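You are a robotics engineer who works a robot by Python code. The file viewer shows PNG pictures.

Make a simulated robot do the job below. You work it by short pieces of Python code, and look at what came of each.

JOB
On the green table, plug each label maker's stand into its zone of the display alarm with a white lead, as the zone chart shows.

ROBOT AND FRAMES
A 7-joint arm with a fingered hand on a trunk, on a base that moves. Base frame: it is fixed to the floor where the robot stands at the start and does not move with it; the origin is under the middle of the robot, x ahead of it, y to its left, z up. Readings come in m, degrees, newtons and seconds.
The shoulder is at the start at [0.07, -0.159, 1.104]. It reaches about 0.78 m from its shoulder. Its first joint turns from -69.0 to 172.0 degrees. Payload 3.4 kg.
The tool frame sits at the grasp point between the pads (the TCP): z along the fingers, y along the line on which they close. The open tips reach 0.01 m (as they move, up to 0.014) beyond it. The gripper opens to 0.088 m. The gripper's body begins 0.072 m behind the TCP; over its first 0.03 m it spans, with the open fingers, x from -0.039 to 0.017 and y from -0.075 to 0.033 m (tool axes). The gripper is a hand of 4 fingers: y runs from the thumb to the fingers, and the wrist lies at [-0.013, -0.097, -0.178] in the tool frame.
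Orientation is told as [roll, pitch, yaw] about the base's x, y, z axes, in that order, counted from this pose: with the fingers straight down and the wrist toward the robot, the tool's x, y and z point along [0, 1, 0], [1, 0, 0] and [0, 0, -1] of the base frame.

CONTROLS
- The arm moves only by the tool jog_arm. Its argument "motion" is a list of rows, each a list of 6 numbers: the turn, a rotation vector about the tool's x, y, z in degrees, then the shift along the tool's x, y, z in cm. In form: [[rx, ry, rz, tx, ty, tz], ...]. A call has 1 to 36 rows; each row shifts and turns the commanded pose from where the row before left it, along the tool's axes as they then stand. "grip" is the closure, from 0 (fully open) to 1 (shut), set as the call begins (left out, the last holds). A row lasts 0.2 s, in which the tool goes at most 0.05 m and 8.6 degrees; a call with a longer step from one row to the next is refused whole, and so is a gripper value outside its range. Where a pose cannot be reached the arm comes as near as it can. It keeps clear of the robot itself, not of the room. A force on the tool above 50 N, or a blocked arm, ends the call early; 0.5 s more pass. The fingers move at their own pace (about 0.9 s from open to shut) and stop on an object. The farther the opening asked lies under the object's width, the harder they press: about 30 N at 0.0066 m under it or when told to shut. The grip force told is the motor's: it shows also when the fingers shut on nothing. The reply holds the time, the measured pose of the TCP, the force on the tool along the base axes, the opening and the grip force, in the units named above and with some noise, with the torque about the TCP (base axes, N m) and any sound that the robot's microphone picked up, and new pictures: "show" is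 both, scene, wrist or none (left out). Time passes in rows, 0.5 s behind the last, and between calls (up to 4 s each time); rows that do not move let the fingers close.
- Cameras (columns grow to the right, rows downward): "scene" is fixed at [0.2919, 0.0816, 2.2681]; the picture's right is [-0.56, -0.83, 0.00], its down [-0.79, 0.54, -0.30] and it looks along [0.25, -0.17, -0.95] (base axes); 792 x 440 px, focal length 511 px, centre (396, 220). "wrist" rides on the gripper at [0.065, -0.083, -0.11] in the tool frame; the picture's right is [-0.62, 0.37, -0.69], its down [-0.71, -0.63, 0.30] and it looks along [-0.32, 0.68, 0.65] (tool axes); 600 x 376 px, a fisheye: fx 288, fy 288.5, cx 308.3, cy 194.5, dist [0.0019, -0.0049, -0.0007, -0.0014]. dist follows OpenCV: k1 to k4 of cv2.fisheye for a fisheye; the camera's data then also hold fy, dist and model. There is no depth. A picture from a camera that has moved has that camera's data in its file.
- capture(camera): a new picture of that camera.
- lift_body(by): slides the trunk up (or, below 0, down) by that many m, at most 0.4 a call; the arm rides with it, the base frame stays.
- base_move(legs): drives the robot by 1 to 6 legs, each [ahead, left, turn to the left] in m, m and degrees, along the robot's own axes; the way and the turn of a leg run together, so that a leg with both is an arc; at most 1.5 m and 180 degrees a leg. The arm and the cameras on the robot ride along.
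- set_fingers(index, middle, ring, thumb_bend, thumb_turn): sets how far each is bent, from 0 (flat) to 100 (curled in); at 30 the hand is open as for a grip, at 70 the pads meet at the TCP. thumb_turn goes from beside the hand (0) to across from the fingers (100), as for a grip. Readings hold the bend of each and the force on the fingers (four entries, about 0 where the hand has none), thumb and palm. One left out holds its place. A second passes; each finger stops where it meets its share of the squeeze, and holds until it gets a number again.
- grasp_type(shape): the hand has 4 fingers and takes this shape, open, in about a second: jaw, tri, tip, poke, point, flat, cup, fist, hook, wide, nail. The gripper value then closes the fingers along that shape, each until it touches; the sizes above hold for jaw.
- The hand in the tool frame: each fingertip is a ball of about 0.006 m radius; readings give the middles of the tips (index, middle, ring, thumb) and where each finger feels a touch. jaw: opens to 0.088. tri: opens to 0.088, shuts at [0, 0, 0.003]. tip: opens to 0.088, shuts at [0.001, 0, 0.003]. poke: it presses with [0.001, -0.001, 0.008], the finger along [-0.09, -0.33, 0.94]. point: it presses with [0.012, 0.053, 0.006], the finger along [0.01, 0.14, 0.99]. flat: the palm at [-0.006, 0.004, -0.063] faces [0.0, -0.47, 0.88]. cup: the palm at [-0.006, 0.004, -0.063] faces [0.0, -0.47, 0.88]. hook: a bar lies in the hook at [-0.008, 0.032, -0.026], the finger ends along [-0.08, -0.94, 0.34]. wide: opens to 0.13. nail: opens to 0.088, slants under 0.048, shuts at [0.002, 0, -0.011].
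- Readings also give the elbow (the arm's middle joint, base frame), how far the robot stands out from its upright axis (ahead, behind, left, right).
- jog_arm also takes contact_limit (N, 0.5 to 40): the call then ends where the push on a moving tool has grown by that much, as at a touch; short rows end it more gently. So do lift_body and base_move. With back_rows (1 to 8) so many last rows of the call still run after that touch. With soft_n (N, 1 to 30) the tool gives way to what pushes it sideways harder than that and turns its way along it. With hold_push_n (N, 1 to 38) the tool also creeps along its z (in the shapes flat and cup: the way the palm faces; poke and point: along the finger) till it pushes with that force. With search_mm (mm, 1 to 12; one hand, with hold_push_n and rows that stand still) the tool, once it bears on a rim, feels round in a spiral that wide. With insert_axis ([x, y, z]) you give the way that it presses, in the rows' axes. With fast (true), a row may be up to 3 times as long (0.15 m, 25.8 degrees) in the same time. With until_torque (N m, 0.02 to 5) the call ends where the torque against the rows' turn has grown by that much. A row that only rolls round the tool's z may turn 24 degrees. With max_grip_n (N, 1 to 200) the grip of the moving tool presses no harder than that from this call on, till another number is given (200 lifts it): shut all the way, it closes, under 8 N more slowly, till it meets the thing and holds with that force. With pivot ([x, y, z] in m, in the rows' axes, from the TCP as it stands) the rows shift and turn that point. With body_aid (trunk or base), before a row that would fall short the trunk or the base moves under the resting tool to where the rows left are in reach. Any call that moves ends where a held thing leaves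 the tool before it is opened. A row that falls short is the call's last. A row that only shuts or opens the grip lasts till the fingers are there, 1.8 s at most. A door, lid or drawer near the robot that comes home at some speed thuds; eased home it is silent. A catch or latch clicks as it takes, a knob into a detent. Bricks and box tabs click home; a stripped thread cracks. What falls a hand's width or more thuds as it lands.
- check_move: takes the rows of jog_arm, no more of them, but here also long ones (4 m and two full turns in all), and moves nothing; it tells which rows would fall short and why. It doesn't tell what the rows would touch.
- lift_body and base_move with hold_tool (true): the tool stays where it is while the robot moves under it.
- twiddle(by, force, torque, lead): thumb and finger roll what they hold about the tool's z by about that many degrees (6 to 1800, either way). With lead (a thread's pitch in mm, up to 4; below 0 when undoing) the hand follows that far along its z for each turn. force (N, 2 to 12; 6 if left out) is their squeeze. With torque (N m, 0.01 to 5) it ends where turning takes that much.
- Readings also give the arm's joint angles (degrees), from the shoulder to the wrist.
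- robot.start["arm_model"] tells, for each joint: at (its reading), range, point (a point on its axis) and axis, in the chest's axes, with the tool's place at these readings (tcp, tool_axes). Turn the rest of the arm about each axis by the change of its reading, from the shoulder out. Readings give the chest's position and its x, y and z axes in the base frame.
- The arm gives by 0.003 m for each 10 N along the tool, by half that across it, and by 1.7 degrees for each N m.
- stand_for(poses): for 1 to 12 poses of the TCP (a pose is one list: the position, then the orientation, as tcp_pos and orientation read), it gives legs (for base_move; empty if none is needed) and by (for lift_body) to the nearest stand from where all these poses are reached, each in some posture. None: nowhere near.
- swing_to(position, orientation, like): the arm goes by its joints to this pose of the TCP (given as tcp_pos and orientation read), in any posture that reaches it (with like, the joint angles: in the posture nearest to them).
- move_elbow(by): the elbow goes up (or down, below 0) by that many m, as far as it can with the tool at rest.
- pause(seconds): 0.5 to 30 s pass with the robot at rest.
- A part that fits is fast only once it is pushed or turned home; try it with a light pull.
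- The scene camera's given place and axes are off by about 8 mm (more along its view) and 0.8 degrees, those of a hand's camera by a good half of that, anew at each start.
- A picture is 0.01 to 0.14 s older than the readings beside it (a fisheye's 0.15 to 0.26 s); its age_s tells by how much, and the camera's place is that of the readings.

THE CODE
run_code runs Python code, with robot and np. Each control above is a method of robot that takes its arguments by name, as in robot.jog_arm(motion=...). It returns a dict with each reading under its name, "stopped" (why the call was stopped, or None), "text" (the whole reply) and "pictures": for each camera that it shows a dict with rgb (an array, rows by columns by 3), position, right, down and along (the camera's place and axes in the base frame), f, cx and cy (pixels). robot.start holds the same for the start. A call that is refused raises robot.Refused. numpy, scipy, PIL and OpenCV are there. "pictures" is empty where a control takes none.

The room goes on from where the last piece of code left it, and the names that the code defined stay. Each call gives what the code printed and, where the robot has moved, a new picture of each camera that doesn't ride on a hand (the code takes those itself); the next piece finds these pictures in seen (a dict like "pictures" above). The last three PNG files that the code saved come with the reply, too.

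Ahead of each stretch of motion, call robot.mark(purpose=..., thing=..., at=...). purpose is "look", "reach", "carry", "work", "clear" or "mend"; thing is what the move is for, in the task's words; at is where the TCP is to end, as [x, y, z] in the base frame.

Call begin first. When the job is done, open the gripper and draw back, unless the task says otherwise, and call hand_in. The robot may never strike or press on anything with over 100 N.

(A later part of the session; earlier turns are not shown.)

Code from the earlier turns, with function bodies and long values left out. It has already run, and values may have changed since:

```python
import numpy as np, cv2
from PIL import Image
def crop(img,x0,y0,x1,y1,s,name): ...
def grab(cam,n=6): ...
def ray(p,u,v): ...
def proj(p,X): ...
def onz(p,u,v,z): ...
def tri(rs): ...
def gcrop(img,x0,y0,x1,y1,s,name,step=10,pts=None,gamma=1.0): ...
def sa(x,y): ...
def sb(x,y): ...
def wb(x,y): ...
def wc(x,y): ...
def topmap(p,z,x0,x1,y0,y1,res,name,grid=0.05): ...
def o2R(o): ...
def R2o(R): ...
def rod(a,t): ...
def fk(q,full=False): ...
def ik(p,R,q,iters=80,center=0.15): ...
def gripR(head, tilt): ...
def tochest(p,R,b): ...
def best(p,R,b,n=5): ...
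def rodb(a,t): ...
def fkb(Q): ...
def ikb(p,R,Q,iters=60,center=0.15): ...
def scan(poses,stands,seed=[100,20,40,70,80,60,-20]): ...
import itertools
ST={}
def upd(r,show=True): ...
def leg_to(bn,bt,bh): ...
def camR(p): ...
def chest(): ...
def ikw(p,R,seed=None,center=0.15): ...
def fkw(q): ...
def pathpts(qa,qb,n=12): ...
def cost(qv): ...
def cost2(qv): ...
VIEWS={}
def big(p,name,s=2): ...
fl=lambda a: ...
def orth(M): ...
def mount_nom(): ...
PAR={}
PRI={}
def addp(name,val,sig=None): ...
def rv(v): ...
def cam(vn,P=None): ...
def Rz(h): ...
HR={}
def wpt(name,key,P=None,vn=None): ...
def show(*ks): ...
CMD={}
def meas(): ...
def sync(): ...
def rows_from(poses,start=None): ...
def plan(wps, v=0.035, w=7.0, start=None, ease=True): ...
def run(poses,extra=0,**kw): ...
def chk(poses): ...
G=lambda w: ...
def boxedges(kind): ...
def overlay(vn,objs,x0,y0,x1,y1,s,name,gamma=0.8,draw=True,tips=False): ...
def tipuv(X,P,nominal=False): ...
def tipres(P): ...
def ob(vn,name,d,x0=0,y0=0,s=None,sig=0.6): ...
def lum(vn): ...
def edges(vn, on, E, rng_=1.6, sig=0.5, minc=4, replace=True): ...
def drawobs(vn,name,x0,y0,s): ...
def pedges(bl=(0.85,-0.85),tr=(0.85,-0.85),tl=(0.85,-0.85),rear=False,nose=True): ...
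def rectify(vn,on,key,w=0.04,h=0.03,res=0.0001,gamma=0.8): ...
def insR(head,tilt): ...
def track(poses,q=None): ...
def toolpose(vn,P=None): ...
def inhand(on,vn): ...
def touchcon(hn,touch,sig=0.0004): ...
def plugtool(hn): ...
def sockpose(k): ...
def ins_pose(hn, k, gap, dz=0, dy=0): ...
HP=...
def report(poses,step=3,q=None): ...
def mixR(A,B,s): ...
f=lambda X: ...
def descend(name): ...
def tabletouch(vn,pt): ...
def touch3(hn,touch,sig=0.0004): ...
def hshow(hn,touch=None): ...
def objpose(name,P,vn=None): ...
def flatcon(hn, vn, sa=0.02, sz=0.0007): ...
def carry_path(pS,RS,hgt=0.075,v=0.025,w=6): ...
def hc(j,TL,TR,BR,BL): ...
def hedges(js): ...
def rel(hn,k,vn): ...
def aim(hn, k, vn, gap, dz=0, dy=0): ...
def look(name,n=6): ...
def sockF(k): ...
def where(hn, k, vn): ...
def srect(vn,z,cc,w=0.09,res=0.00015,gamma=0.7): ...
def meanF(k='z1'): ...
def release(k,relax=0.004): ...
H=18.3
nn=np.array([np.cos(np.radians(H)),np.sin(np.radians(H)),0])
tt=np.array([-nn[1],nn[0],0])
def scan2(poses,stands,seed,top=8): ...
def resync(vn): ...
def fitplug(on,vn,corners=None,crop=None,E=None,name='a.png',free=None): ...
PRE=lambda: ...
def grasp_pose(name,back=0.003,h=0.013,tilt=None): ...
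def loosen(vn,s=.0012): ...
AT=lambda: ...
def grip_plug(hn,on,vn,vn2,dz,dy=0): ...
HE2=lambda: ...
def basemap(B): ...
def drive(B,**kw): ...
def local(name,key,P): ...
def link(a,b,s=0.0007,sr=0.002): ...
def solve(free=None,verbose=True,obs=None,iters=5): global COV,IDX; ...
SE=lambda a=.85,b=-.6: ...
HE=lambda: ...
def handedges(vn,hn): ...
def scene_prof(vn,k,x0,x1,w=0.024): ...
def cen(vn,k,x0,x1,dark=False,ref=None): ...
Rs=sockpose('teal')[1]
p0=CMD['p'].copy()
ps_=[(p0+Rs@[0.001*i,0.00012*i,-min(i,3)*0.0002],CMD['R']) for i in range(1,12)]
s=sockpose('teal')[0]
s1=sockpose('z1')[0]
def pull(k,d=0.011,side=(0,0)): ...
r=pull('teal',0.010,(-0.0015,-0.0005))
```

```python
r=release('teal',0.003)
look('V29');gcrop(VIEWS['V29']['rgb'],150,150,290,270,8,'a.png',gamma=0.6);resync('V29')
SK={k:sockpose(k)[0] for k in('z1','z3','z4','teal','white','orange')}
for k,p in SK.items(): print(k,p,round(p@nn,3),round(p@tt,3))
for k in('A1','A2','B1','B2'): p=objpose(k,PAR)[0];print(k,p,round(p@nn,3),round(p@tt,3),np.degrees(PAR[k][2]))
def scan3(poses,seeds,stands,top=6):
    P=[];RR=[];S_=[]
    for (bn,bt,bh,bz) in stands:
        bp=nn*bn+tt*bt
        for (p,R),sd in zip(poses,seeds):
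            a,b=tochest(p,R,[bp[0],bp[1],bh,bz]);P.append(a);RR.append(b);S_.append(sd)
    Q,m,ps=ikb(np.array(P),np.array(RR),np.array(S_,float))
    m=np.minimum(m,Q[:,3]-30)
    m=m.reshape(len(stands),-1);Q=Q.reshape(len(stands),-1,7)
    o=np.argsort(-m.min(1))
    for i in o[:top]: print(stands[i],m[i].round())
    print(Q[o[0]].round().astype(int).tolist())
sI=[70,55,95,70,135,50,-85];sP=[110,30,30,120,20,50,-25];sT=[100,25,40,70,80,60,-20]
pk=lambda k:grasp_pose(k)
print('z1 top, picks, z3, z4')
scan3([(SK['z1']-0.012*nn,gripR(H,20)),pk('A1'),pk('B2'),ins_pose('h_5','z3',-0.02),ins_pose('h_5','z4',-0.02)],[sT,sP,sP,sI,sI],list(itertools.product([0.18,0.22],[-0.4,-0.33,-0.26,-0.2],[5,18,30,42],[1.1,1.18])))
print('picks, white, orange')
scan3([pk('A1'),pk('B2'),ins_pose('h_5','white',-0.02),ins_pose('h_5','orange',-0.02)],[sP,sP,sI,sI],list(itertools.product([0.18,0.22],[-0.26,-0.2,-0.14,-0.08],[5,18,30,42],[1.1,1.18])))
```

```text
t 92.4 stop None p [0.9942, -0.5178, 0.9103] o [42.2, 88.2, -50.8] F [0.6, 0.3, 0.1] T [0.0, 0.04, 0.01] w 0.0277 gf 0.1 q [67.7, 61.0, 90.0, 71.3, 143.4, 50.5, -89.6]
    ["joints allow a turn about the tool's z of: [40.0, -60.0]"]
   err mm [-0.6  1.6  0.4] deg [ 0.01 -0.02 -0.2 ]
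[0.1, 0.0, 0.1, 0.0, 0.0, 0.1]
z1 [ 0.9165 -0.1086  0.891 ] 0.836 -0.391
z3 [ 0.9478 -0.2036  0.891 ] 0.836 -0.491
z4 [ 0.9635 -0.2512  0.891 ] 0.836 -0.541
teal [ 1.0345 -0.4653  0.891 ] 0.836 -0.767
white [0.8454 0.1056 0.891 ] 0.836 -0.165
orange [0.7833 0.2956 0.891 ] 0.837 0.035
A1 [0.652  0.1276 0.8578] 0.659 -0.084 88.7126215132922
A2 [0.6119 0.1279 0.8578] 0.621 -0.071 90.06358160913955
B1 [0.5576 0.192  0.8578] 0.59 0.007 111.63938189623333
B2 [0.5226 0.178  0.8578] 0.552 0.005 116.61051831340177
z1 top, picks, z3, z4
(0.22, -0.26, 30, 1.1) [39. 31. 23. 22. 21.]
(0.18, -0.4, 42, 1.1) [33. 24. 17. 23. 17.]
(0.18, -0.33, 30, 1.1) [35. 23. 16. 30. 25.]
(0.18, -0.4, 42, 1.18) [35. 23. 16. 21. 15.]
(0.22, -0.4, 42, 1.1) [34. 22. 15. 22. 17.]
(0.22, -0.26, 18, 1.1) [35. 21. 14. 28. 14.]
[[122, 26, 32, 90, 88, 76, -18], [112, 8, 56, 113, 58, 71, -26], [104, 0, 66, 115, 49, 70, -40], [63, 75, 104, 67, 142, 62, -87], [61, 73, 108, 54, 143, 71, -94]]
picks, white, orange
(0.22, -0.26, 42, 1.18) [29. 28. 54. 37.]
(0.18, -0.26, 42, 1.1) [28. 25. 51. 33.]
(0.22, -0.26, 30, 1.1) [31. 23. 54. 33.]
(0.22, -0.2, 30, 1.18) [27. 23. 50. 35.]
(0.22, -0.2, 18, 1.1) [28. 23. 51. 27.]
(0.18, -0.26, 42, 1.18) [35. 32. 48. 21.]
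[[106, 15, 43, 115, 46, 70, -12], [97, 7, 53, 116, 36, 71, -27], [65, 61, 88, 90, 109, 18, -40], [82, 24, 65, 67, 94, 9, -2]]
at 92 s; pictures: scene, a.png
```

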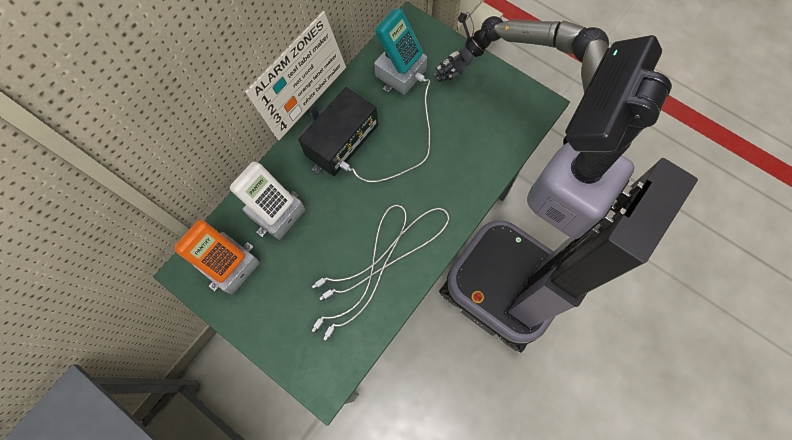

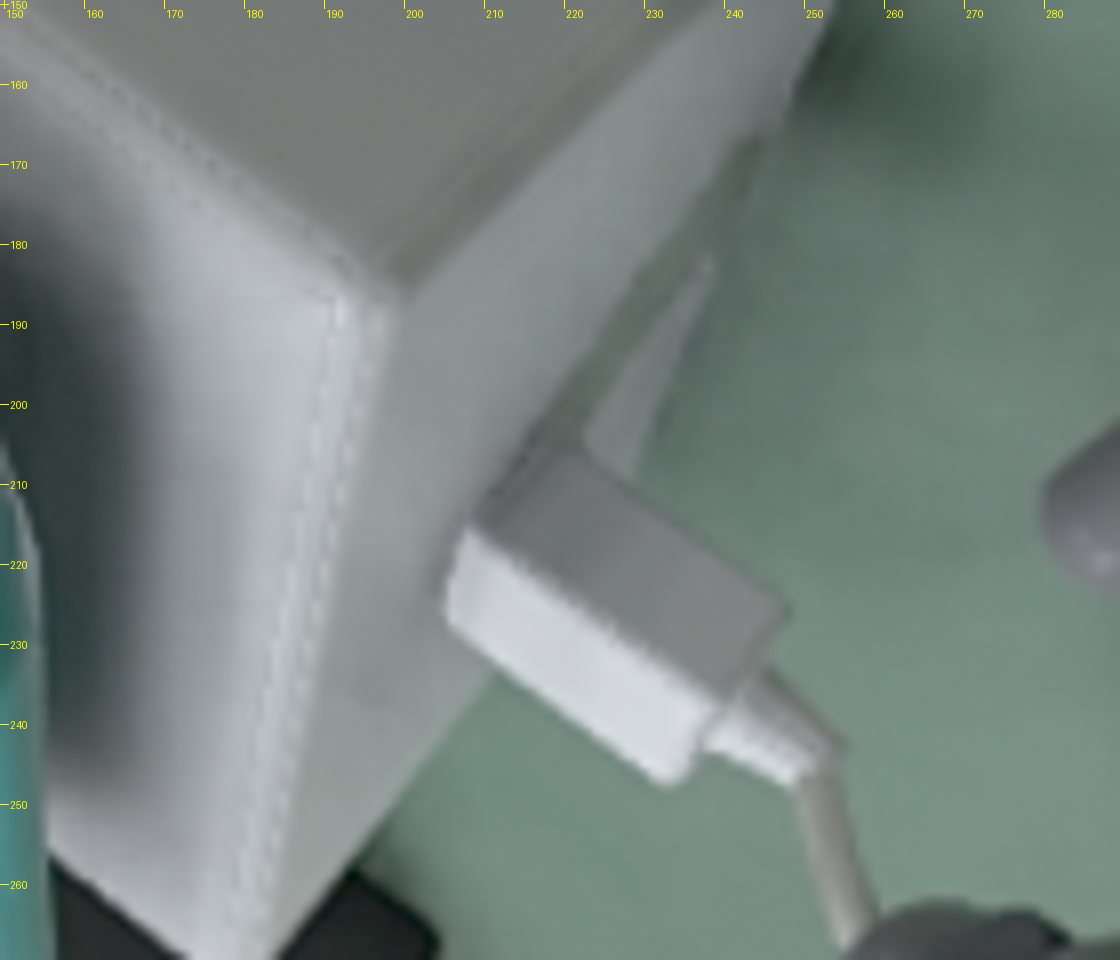

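```python
allp=[(SK['z1']-0.012*nn,gripR(H,20)),pk('A1'),pk('B2')]+[ins_pose('h_5',k,-0.02) for k in('z3','z4','white','orange')]
scan3(allp,[sT,sP,sP,sI,sI,sI,sI],list(itertools.product([0.22,0.24],[-0.30,-0.27,-0.24],[22,27,32],[1.07,1.1,1.13])),8)
```

```text
(0.24, -0.24, 27, 1.07) [37. 24. 23. 23. 22. 48. 36.]
(0.24, -0.24, 27, 1.1) [40. 26. 22. 22. 22. 50. 35.]
(0.24, -0.24, 27, 1.13) [42. 28. 22. 22. 21. 53. 34.]
(0.22, -0.27, 27, 1.07) [36. 28. 20. 26. 25. 55. 28.]
(0.22, -0.3, 32, 1.07) [35. 28. 20. 23. 20. 53. 27.]
(0.22, -0.24, 32, 1.07) [37. 24. 22. 20. 20. 50. 42.]
(0.22, -0.27, 27, 1.1) [38. 27. 20. 26. 24. 57. 26.]
(0.22, -0.27, 27, 1.13) [40. 27. 20. 25. 21. 54. 22.]
[[127, 27, 33, 95, 88, 78, -19], [117, 9, 59, 120, 61, 72, -26], [110, 0, 70, 121, 53, 71, -39], [70, 77, 100, 70, 141, 65, -85], [68, 75, 104, 57, 142, 74, -91], [85, 50, 82, 96, 104, 29, -26], [89, 13, 75, 73, 93, 24, -1]]
at 92 s; pictures: none, as the robot has not moved
```

```python
B3=(0.23,-0.26,27);DZ=-0.075
Rtop=gripR(H,20);zc=SK['z1']-nn*(0.0038+0.013)
bm=basemap(B3);p1,R1=bm(zc-0.085*nn+[0,0,0.095-DZ],Rtop)
p0,R0=CMD['p'],CMD['R']
ps_=plan([(p0+(p1-p0)*0.4+[0,0,0.02]-0.035*nn,mixR(R0,R1,0.3)),(p1,R1)],v=0.03,w=7);report(ps_);t=chk(ps_);print(leg_to(*B3))
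for s_ in np.linspace(0,1,5):
    x,y,h=ST['robot x, y, heading'];b=(1-s_)*np.array([x,y,0])+s_*(nn*B3[0]+tt*B3[1]);X=b+(Rz(np.radians(s_*(B3[2]-h)))@(p1+HP@R1.T-[x,y,0]).T).T;print((X@nn).max().round(3),X[:,2].min().round(3))
```

```text
0 [ 0.987  -0.5195  0.9194] n0.774 t-0.803 hand zmin 0.037 nmax 0.791 [ 68.  64.  92.  77. 138.  50. -85.] 0.0 elb [ 0.71 -0.81  1.13]
3 [ 0.9335 -0.5372  0.9787] n0.718 t-0.803 hand zmin 0.112 nmax 0.736 [ 86.  78.  85. 105. 106.  54. -50.] 0.0 elb [ 0.67 -0.85  1.18]
6 [ 0.9182 -0.5424  1.0153] n0.701 t-0.803 hand zmin 0.167 nmax 0.723 [ 99.  75.  83. 115.  88.  74. -31.] 0.0 elb [ 0.69 -0.85  1.2 ]
9 [ 0.9104 -0.545   1.0438] n0.693 t-0.803 hand zmin 0.214 nmax 0.720 [110.  65.  77. 118.  81.  92. -22.] 0.0 elb [ 0.71 -0.81  1.23]
12 [ 0.9068 -0.5462  1.0596] n0.689 t-0.803 hand zmin 0.246 nmax 0.722 [121.  51.  63. 117.  80. 103. -15.] 0.0 elb [ 0.74 -0.76  1.28]
14 [ 0.9065 -0.5463  1.061 ] n0.689 t-0.803 hand zmin 0.252 nmax 0.724 [128.  43.  53. 116.  83. 102. -12.] 0.0 elb [ 0.74 -0.73  1.31]
15 every row is in reach
fingertips at the last pose, as now bent (base frame): [[0.918, -0.566, 1.06], [0.905, -0.569, 1.056], [0.871, -0.548, 1.098], [0.905, -0.528, 1.058]]
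[0.04513576254471303, 0.3355818719155327, 8.7]
0.724 1.102
0.733 1.102
0.742 1.102
0.749 1.102
0.756 1.102
at 92 s; pictures: scene
```

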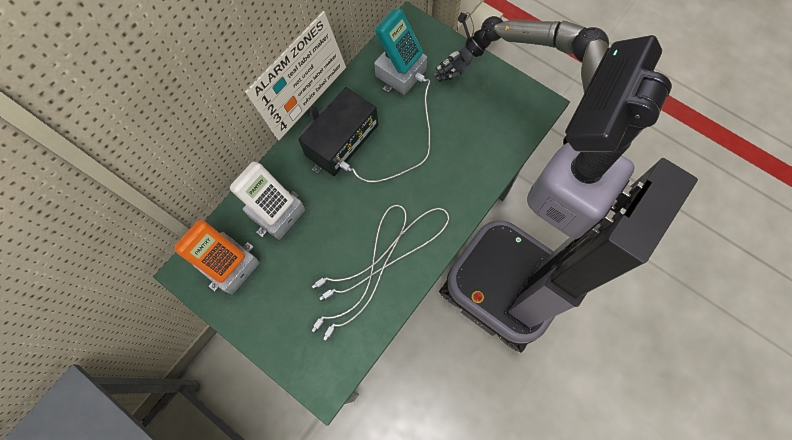

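```python
robot.mark(purpose='mend',thing='plug in zone 1, not yet home',at=fl(zc))
r=run(ps_,grip=G(0.030))
r=drive(B3)
r=upd(robot.lift_body(by=DZ));sync();print(r['chest position'],r['elbow'])
big(look('V30'),'a.png');resync('V30')
overlay('V30',['al'],60,100,300,330,5,'b.png')
```

```text
t 95.9 stop None p [0.9068, -0.5498, 1.0608] o [20.2, 0.1, -80.2] F [0.1, 0.3, 0.6] T [0.0, 0.02, 0.05] w 0.0289 gf 0.0 q [117.7, 47.4, 65.5, 115.8, 76.7, 109.6, -13.7]
    ["joints allow a turn about the tool's z of: [210.0, -130.0]"]
   err mm [ 0.3 -3.5 -0.2] deg [ 0.13 -0.18  0.2 ]
t 97.9 stop None p [0.8205, -0.1429, 1.0607] o [20.2, -0.2, -71.5] F [-0.3, 0.6, 0.1] T [-0.02, -0.01, 0.03] w 0.0289 gf 0.1 q [117.7, 47.3, 65.4, 115.8, 76.7, 109.6, -13.6]
base [0.3064, -0.179, 27.4] 0.23469931673131386 -0.26615444900631363
   pred-meas [5.465  1.5213 0.2961]
t 99.4 stop None p [0.8219, -0.1461, 0.9871] o [20.2, 0.1, -71.5] F [-0.3, 0.6, 0.9] T [-0.04, 0.01, 0.03] w 0.0289 gf 0.0 q [117.5, 47.3, 65.5, 115.7, 76.6, 109.6, -13.6]
[0.304, -0.178, 1.1119] [0.6935, -0.3664, 1.2002]
b.png crop 60 100 5
at 99 s; pictures: scene, a.png, b.png
```

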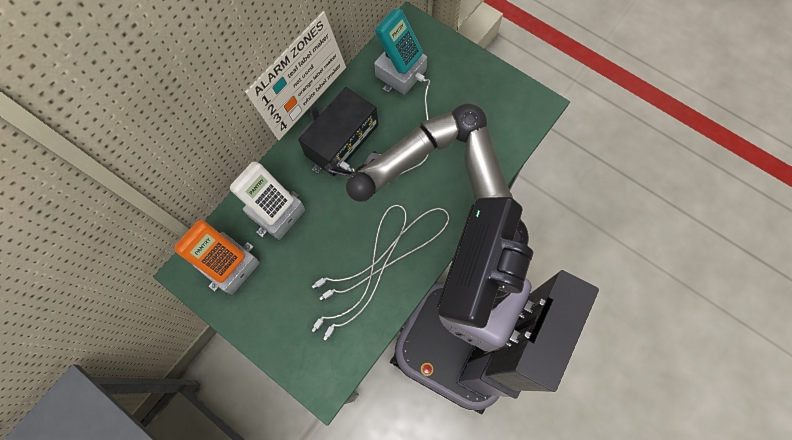

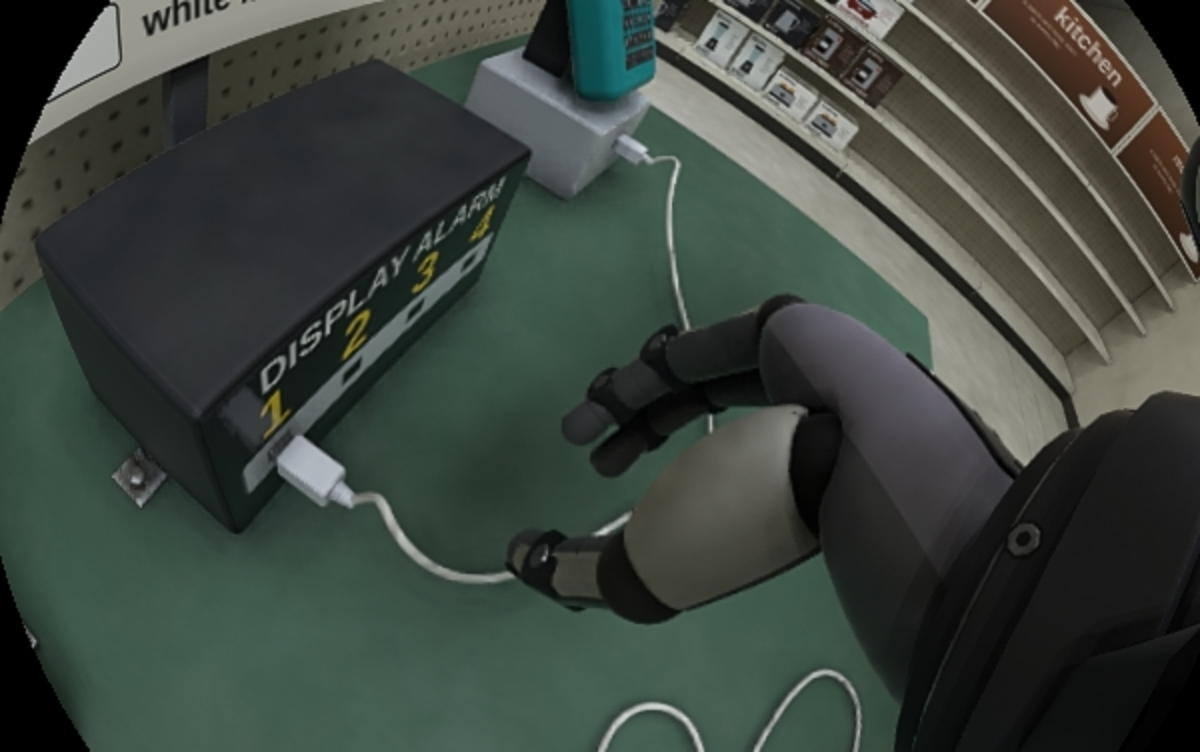

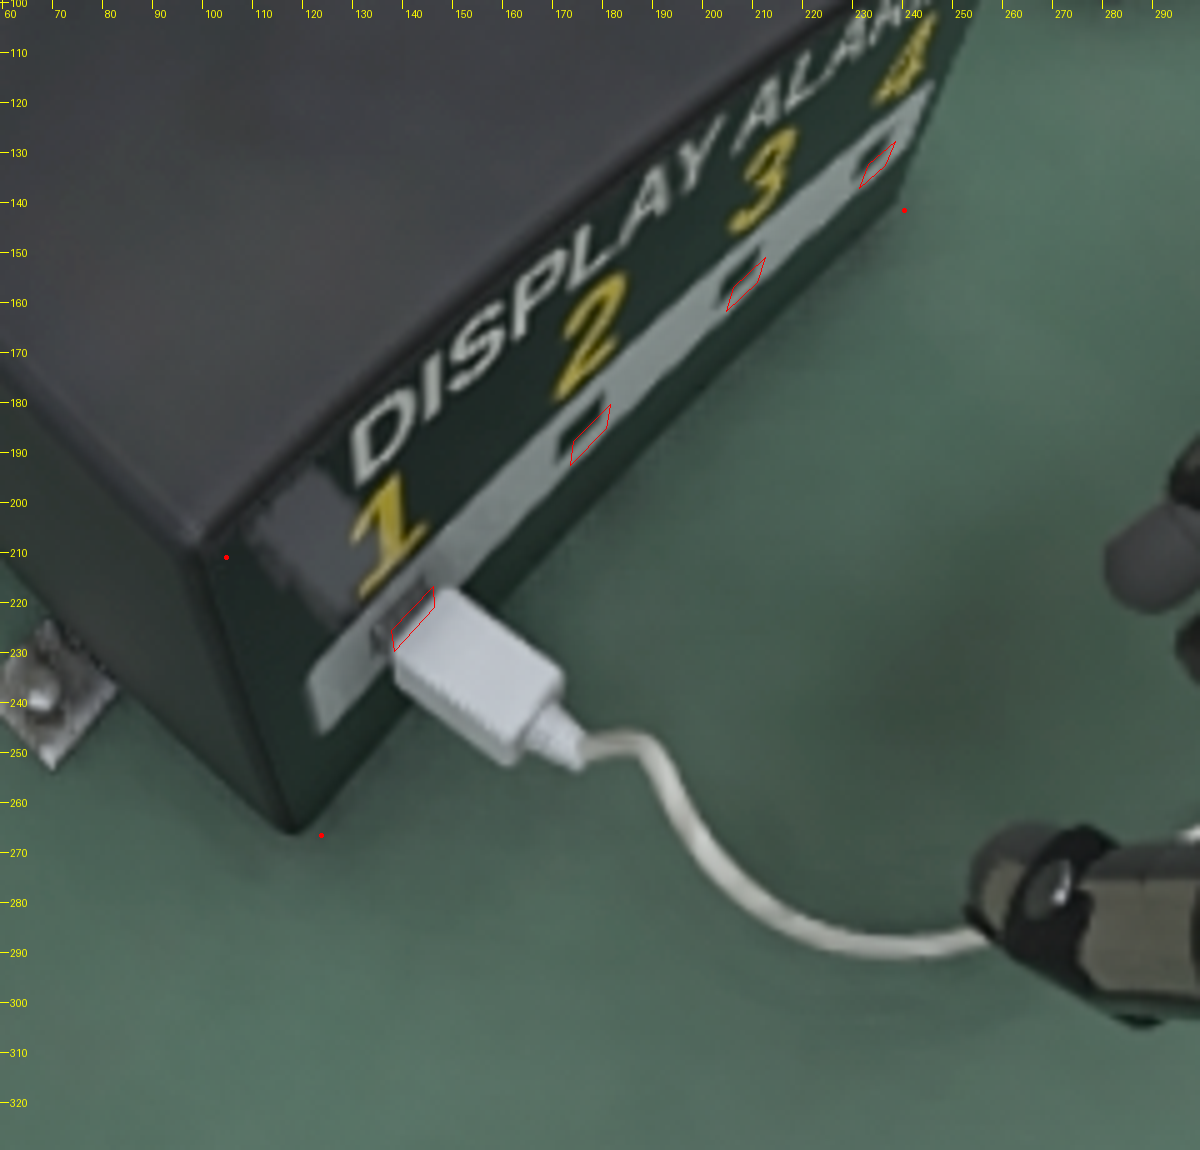

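```python
loosen('V30',.005)
ob('V30','al',{'z2':(580,428),'z3':(739,278),'z4':(872,159),('p',0,1,1):(305,674),('p',0,1,-1):(319,738),('p',0,-1,1):(932,80)},60,100,5,0.7)
solve(['v_V30'],verbose=False)
for it in range(2):
    edges('V30','al',hedges([2,3,4])+[(('p',0,.6,1),('p',0,-.9,1),0),(('p',0,.55,-1),('p',0,-.9,-1),0),(('p',0,1,.7),('p',0,1,-.7),0)],sig=0.4,rng_=1.2);solve(['v_V30'],verbose=it==1)
show('v_V30')
def viaview(vn,pt,Rt):
    pv,Rv_=toolpose(vn);v=VIEWS[vn];return v['cmd']+(pt-pv),Rt@Rv_.T@v['cmdR']
s,Rs=sockpose('z1');zc=s-Rs[:,0]*(0.0038+0.013)
ptop=zc-0.003*Rs[:,0]-Rtop@[0,0,0.003]
ps_=plan([viaview('V30',ptop+[0,0,0.028]-0.008*Rs[:,0],Rtop)],v=0.022);chk(ps_)
r=run(ps_,extra=2);print(r['fingertips'])
look('V31');loosen('V31',.005);PAR['v_V31']=PAR['v_V30'].copy()
HR['h_z']=Rs@rod([1,0,0],0)
def seated(vn,k,gap,hn='h_z'):
    s,Rs=sockpose(k);tp,tR=toolpose(vn);HR[hn]=tR.T@Rs@rod([1,0,0],np.pi/2);addp(hn,np.r_[tR.T@(s-Rs[:,0]*(gap+0.013)-tp),0,0,0],[.003]*3+[.03]*3)
seated('V31','z1',0.0038)
overlay('V31',['h_z','al'],190,130,340,300,7,'a.png',tips=True,gamma=0.7)
```

```text
V30/al:0.5
v_V30 [ 0.0005 -0.0037 -0.006  -0.0004 -0.0034 -0.0008] +- [0.0004 0.0004 0.0008 0.0028 0.0025 0.0014] 
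7 every row is in reach
fingertips at the last pose, as now bent (base frame): [[0.902, -0.131, 0.926], [0.889, -0.136, 0.921], [0.852, -0.119, 0.963], [0.882, -0.094, 0.923]]
t 101.4 stop None p [0.887, -0.1138, 0.9265] o [19.9, 0.1, -71.7] F [0.1, -0.2, 0.9] T [-0.02, 0.01, 0.03] w 0.0289 gf 0.1 q [113.0, 35.9, 55.5, 96.3, 75.1, 95.1, -17.9]
    ['mean force: [0.24, 0.16, 0.09]', "joints allow a turn about the tool's z of: [210.0, -310.0]"]
   err mm [-1.6  0.1 -1.3] deg [ 0.04 -0.07 -0.05]
[[0.0071, 0.0206, 0.0029], [-0.0069, 0.021, 0.003], [-0.0213, -0.0063, -0.0467], [0.0005, -0.0208, 0.0028]]
a.png crop 190 130 7
at 101 s; pictures: scene, a.png
```

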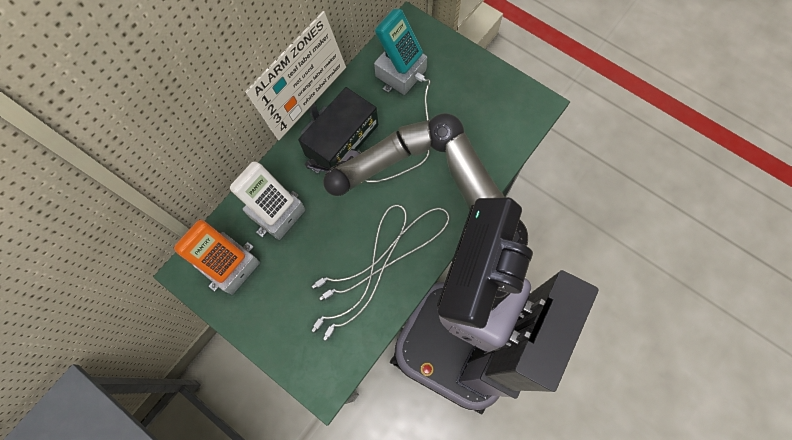

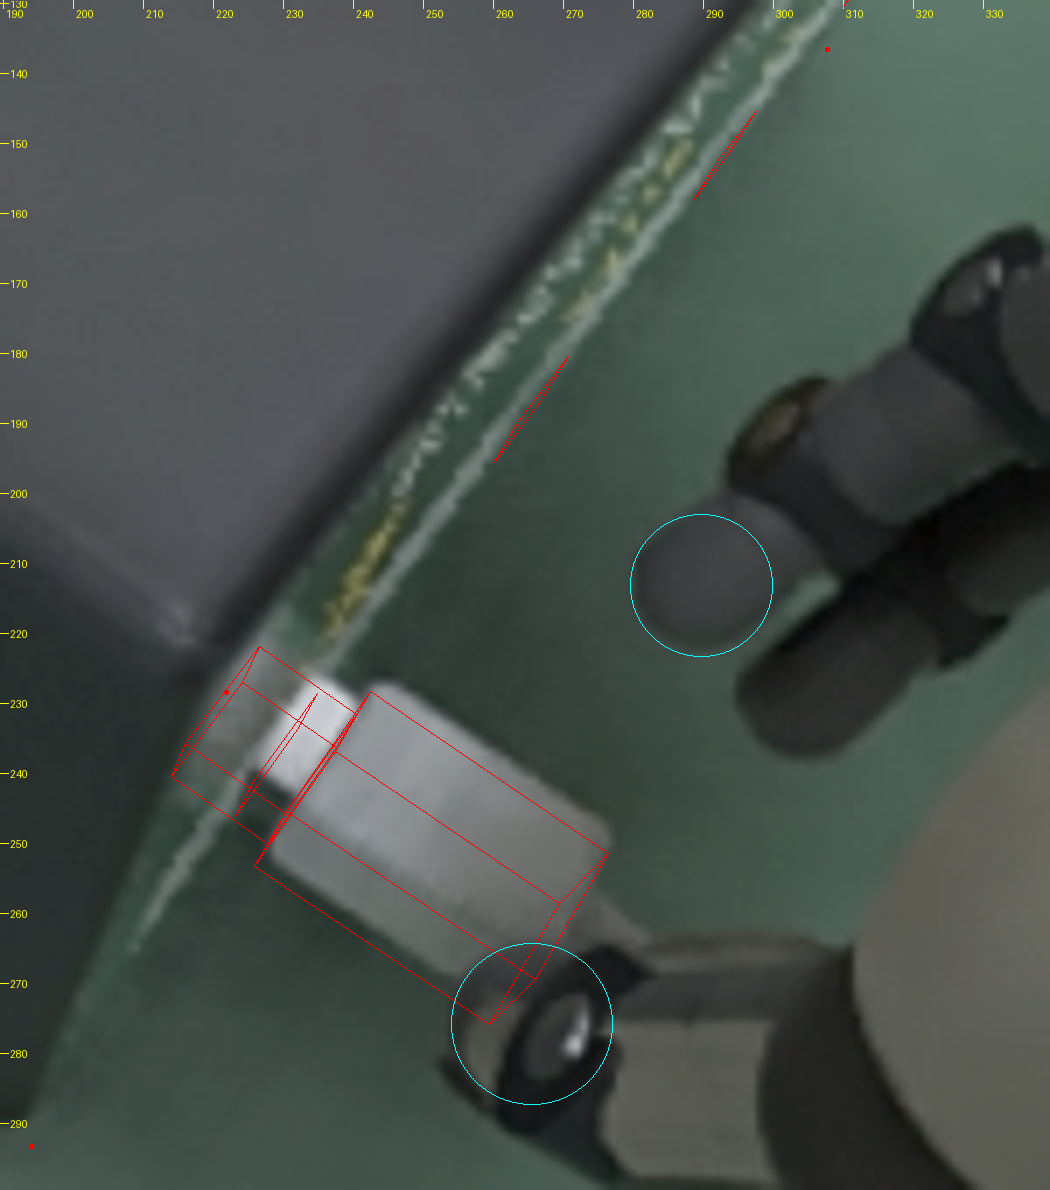

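```python
PRI['h_z']=(PAR['h_z'].copy(),np.array([.0015]*3+[.02]*3))
# seen from above: the plug's +y face is on top, its -z face toward the camera
EZ=[(('b',.8,1,1),('b',-.8,1,1),0),(('b',.8,-1,-1),('b',-.5,-1,-1),0),(('b',-1,1,.7),('b',-1,1,0),0),(('b',1,-.7,-1),('b',1,.5,-1),0)]
for it in range(3):
    edges('V31','h_z',EZ,rng_=2.2);solve(['h_z'],verbose=it==2)
pz,Rzp=objpose('h_z',PAR,'V31');print('plug centre rel. socket',1000*Rs.T@(pz-s))
ptop=pz-0.0028*Rs[:,0]-Rtop@[0,0,0.003]
ps_=plan([viaview('V31',ptop+[0,0,0.014]-0.001*Rs[:,0],Rtop),viaview('V31',ptop,Rtop)],v=0.006,ease=False)
r=run(ps_,extra=1,contact_limit=3);print(r['finger forces'])
look('V32');PAR['v_V32']=PAR['v_V31'].copy()
def carryover(vn,hn,p,R):
    tp,tR=toolpose(vn);HR[hn]=tR.T@R;addp(hn,np.r_[tR.T@(p-tp),0,0,0],[.0015]*3+[.02]*3)
carryover('V32','h_z2',pz,Rzp);print(PAR['h_z2'])
overlay('V32',['h_z2'],215,170,335,290,9,'a.png',tips=True,gamma=0.7)
```

```text
V31/h_z:0.3
plug centre rel. socket [-16.6552  -1.154    1.4166]
t 103.2 stop None p [0.8968, -0.1124, 0.901] o [19.9, 0.1, -71.7] F [-0.3, -0.3, 0.9] T [0.03, 0.01, 0.0] w 0.0289 gf 0.1 q [109.8, 34.4, 54.3, 93.0, 73.6, 92.1, -17.7]
    ["joints allow a turn about the tool's z of: [210.0, -300.0]"]
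   err mm [-1.2 -0.3 -0.9] deg [ 0.03  0.   -0.06]
[0.0, 0.0, 0.1, 0.1, 0.1, 0.0]
[ 0.0023 -0.0007  0.0038  0.      0.      0.    ]
a.png crop 215 170 9
at 103 s; pictures: scene, a.png
```

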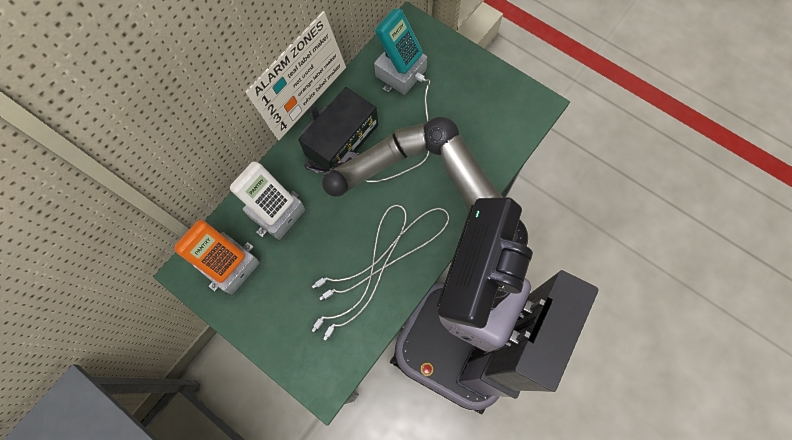

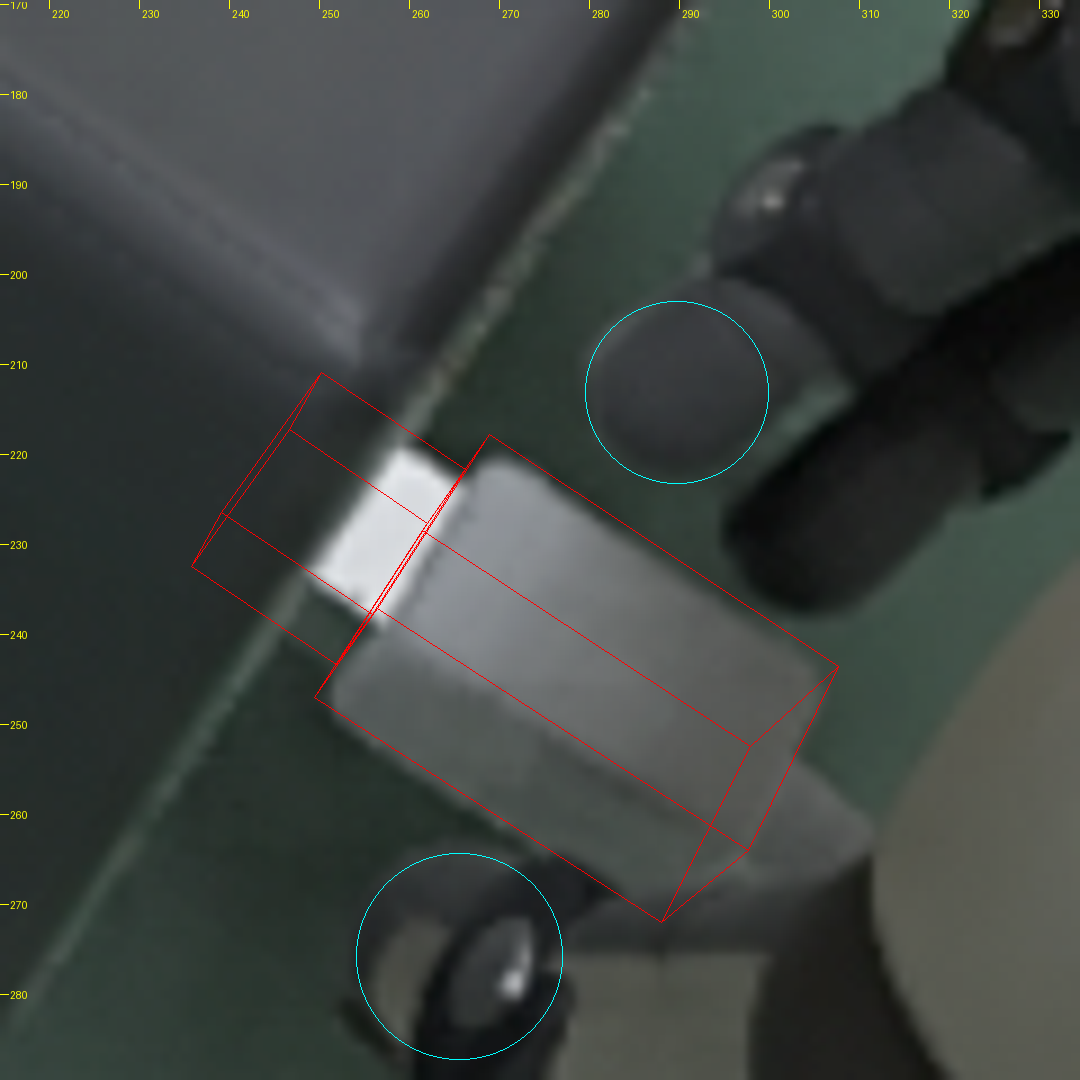

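```python
r=run([(CMD['p']+[0,0,-0.0005],CMD['R'])],extra=5,grip=1.0,max_grip_n=22)
print(r['finger forces'],r['fingertips'],meanF('z1'))
look('V33');overlay('V33',['h_z2'],215,170,335,290,9,'a.png',tips=True,gamma=0.7)
```

```text
t 105.3 stop None p [0.8966, -0.1148, 0.9001] o [19.8, 0.0, -71.7] F [0.7, -1.5, 0.2] T [0.02, 0.02, -0.03] w 0.0097 gf 21.9 q [109.7, 34.2, 54.3, 92.8, 73.6, 92.1, -17.6]
    ['mean force: [0.37, -1.35, 0.13]', 'touch: [[0.0092, 0.0083, 0.0026], [-0.0088, 0.0088, 0.0033], -, [-0.0002, -0.0078, 0.0021]]', "joints allow a turn about the tool's z of: [210.0, -300.0]"]
   err mm [-1.4 -2.7 -1.3] deg [-0.09  0.06 -0.06]
[13.2, 9.3, 0.0, 0.1, 20.5, 0.1] [[0.0095, 0.0109, 0.0034], [-0.0084, 0.0107, 0.0029], [-0.0209, -0.006, -0.0523], [0.0008, -0.0121, 0.0015]] [-0.07 -1.4   0.13]
a.png crop 215 170 9
at 105 s; pictures: scene, a.png
```

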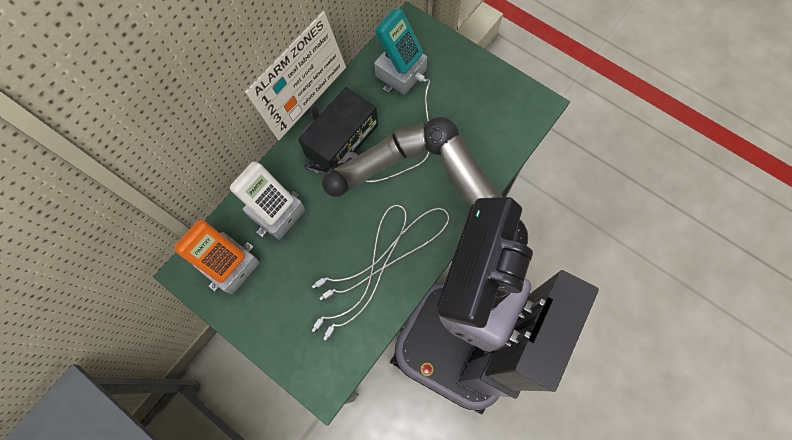

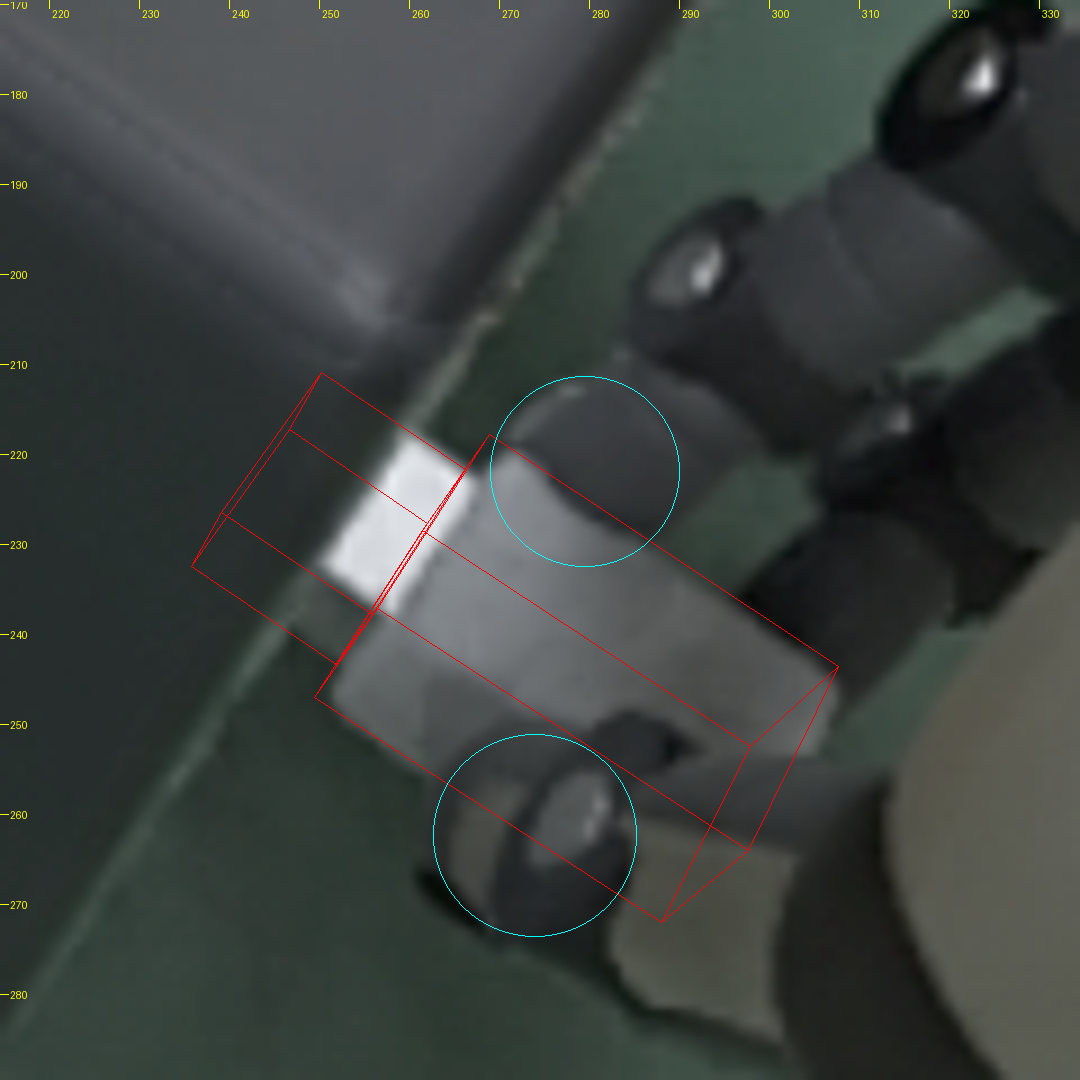

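```python
robot.mark(purpose='work',thing='press the plug home in zone 1',at=fl(CMD['p']+0.006*Rs[:,0]))
p0=CMD['p'].copy()
ps_=[(p0+Rs@[0.001*i,-min(i,3)*0.0002,0],CMD['R']) for i in range(1,13)]
r=run(ps_,extra=3,contact_limit=20);print(r['finger forces'],r['fingertips'],sockF('z1'))
look('V34');overlay('V34',['h_z2'],215,170,335,290,9,'a.png',tips=True,gamma=0.7)
VIEWS['S12']=grab('scene',8)
```

```text
t 108.5 stop None p [0.9035, -0.1101, 0.9009] o [19.7, 0.0, -71.6] F [-8.1, -4.5, 0.8] T [-0.01, 0.05, -0.06] w 0.01 gf 22.0 q [109.1, 33.3, 54.3, 90.1, 73.9, 91.5, -19.4]
    ['mean force: [-8.21, -4.83, 1.18]', 'touch: [[0.007, 0.0083, 0.0029], [-0.0103, 0.0085, 0.0032], -, [-0.0021, -0.0083, 0.0019]]', "joints allow a turn about the tool's z of: [210.0, -300.0]", 'heard: snap']
   err mm [-6.  -1.2 -0.5] deg [-0.12  0.16  0.04]
[12.4, 10.8, 0.0, 0.0, 20.9, 0.1] [[0.0069, 0.0106, 0.0034], [-0.0101, 0.0106, 0.0035], [-0.021, -0.003, -0.0564], [-0.001, -0.0119, 0.0017]] (array([-9.1, -1.7,  0.8]), array([ 0.01,  0.05, -0.06]))
a.png crop 215 170 9
at 109 s; pictures: scene, a.png
```

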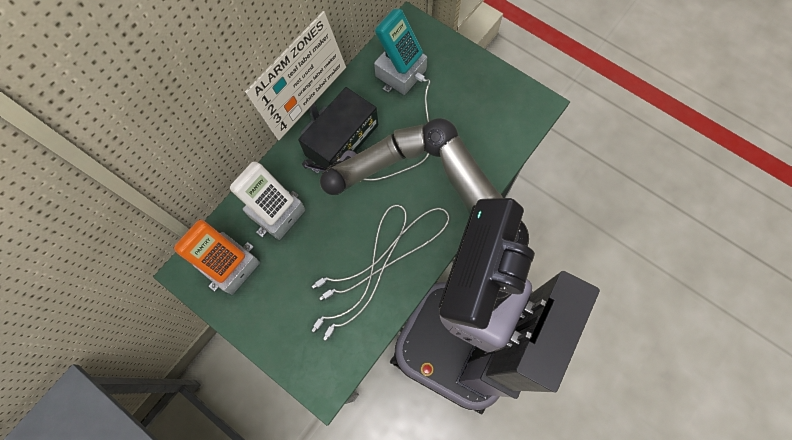

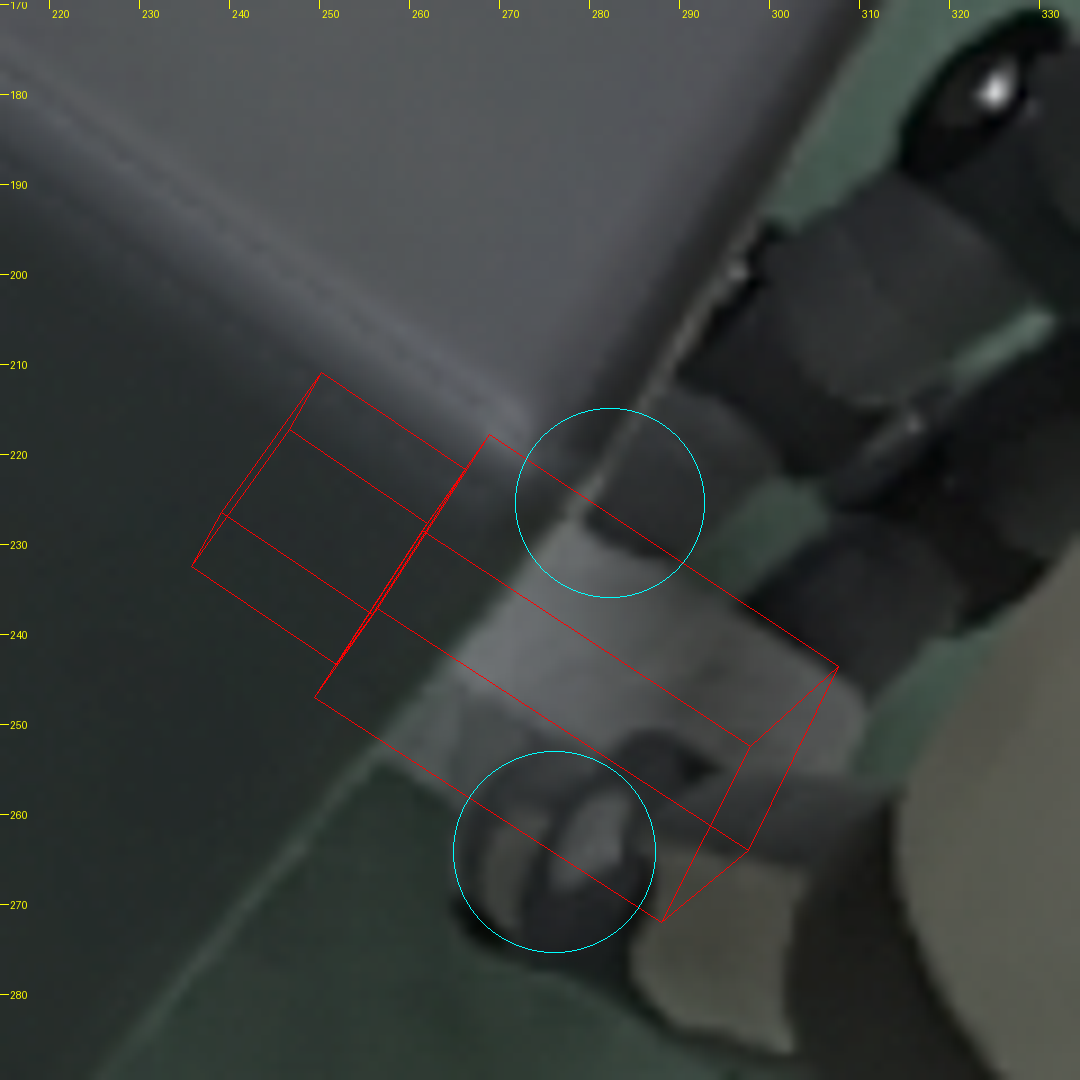

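```python
r=pull('z1',0.010,(-0.0007,0.0003))
p0=CMD['p']+Rs[:,0]*0.003;R=CMD['R']
ps_=[(p0,R)]*3+[(p0+Rs@d,R) for d in([-.002,0,.005],[-.008,0,.016],[-.02,0.002,0.03],[-.034,0.006,0.042])]
robot.mark(purpose='clear',thing='seated plug in zone 1',at=fl(ps_[-1][0]))
r=run(ps_,grip=G(0.030));print(r['finger forces'])
look('V35');gcrop(VIEWS['V35']['rgb'],130,150,290,290,7,'a.png',gamma=0.6);resync('V35')
VIEWS['S13']=grab('scene',8)
topmap(cam('S13'),0.858,0.35,1.05,-0.55,0.35,0.0009,'c.png')
```

```text
t 110.5 stop None p [0.899, -0.1136, 0.8993] o [19.8, 0.1, -71.6] F [1.6, -0.8, 0.0] T [-0.03, 0.06, -0.04] w 0.0093 gf 21.9 q [109.7, 34.2, 54.1, 92.4, 73.7, 91.8, -18.0]
    ['mean force: [2.46, 0.55, 0.14]', 'touch: [[0.0089, 0.0068, 0.0031], [-0.0065, 0.0064, 0.0033], -, [0.0021, -0.009, 0.0025]]', "joints allow a turn about the tool's z of: [210.0, -300.0]"]
   err mm [-1.3 -0.9 -2.4] deg [0.   0.1  0.04]
[13.8, 8.2, 0.1, 0.0, 20.9, 0.0] [ 2.51 -0.25  0.14]
t 112.4 stop None p [0.8668, -0.1169, 0.9418] o [19.9, 0.1, -71.6] F [-0.5, -0.1, -0.8] T [-0.02, -0.01, 0.03] w 0.03 gf 0.1 q [116.3, 37.0, 55.7, 101.4, 77.1, 97.5, -15.8]
    ["joints allow a turn about the tool's z of: [210.0, -310.0]"]
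   err mm [-2.1 -0.2 -1.9] deg [0.03 0.   0.04]
[0.0, 0.0, 0.0, 0.0, 0.0, 0.1]
at 112 s; pictures: scene, a.png, c.png
```

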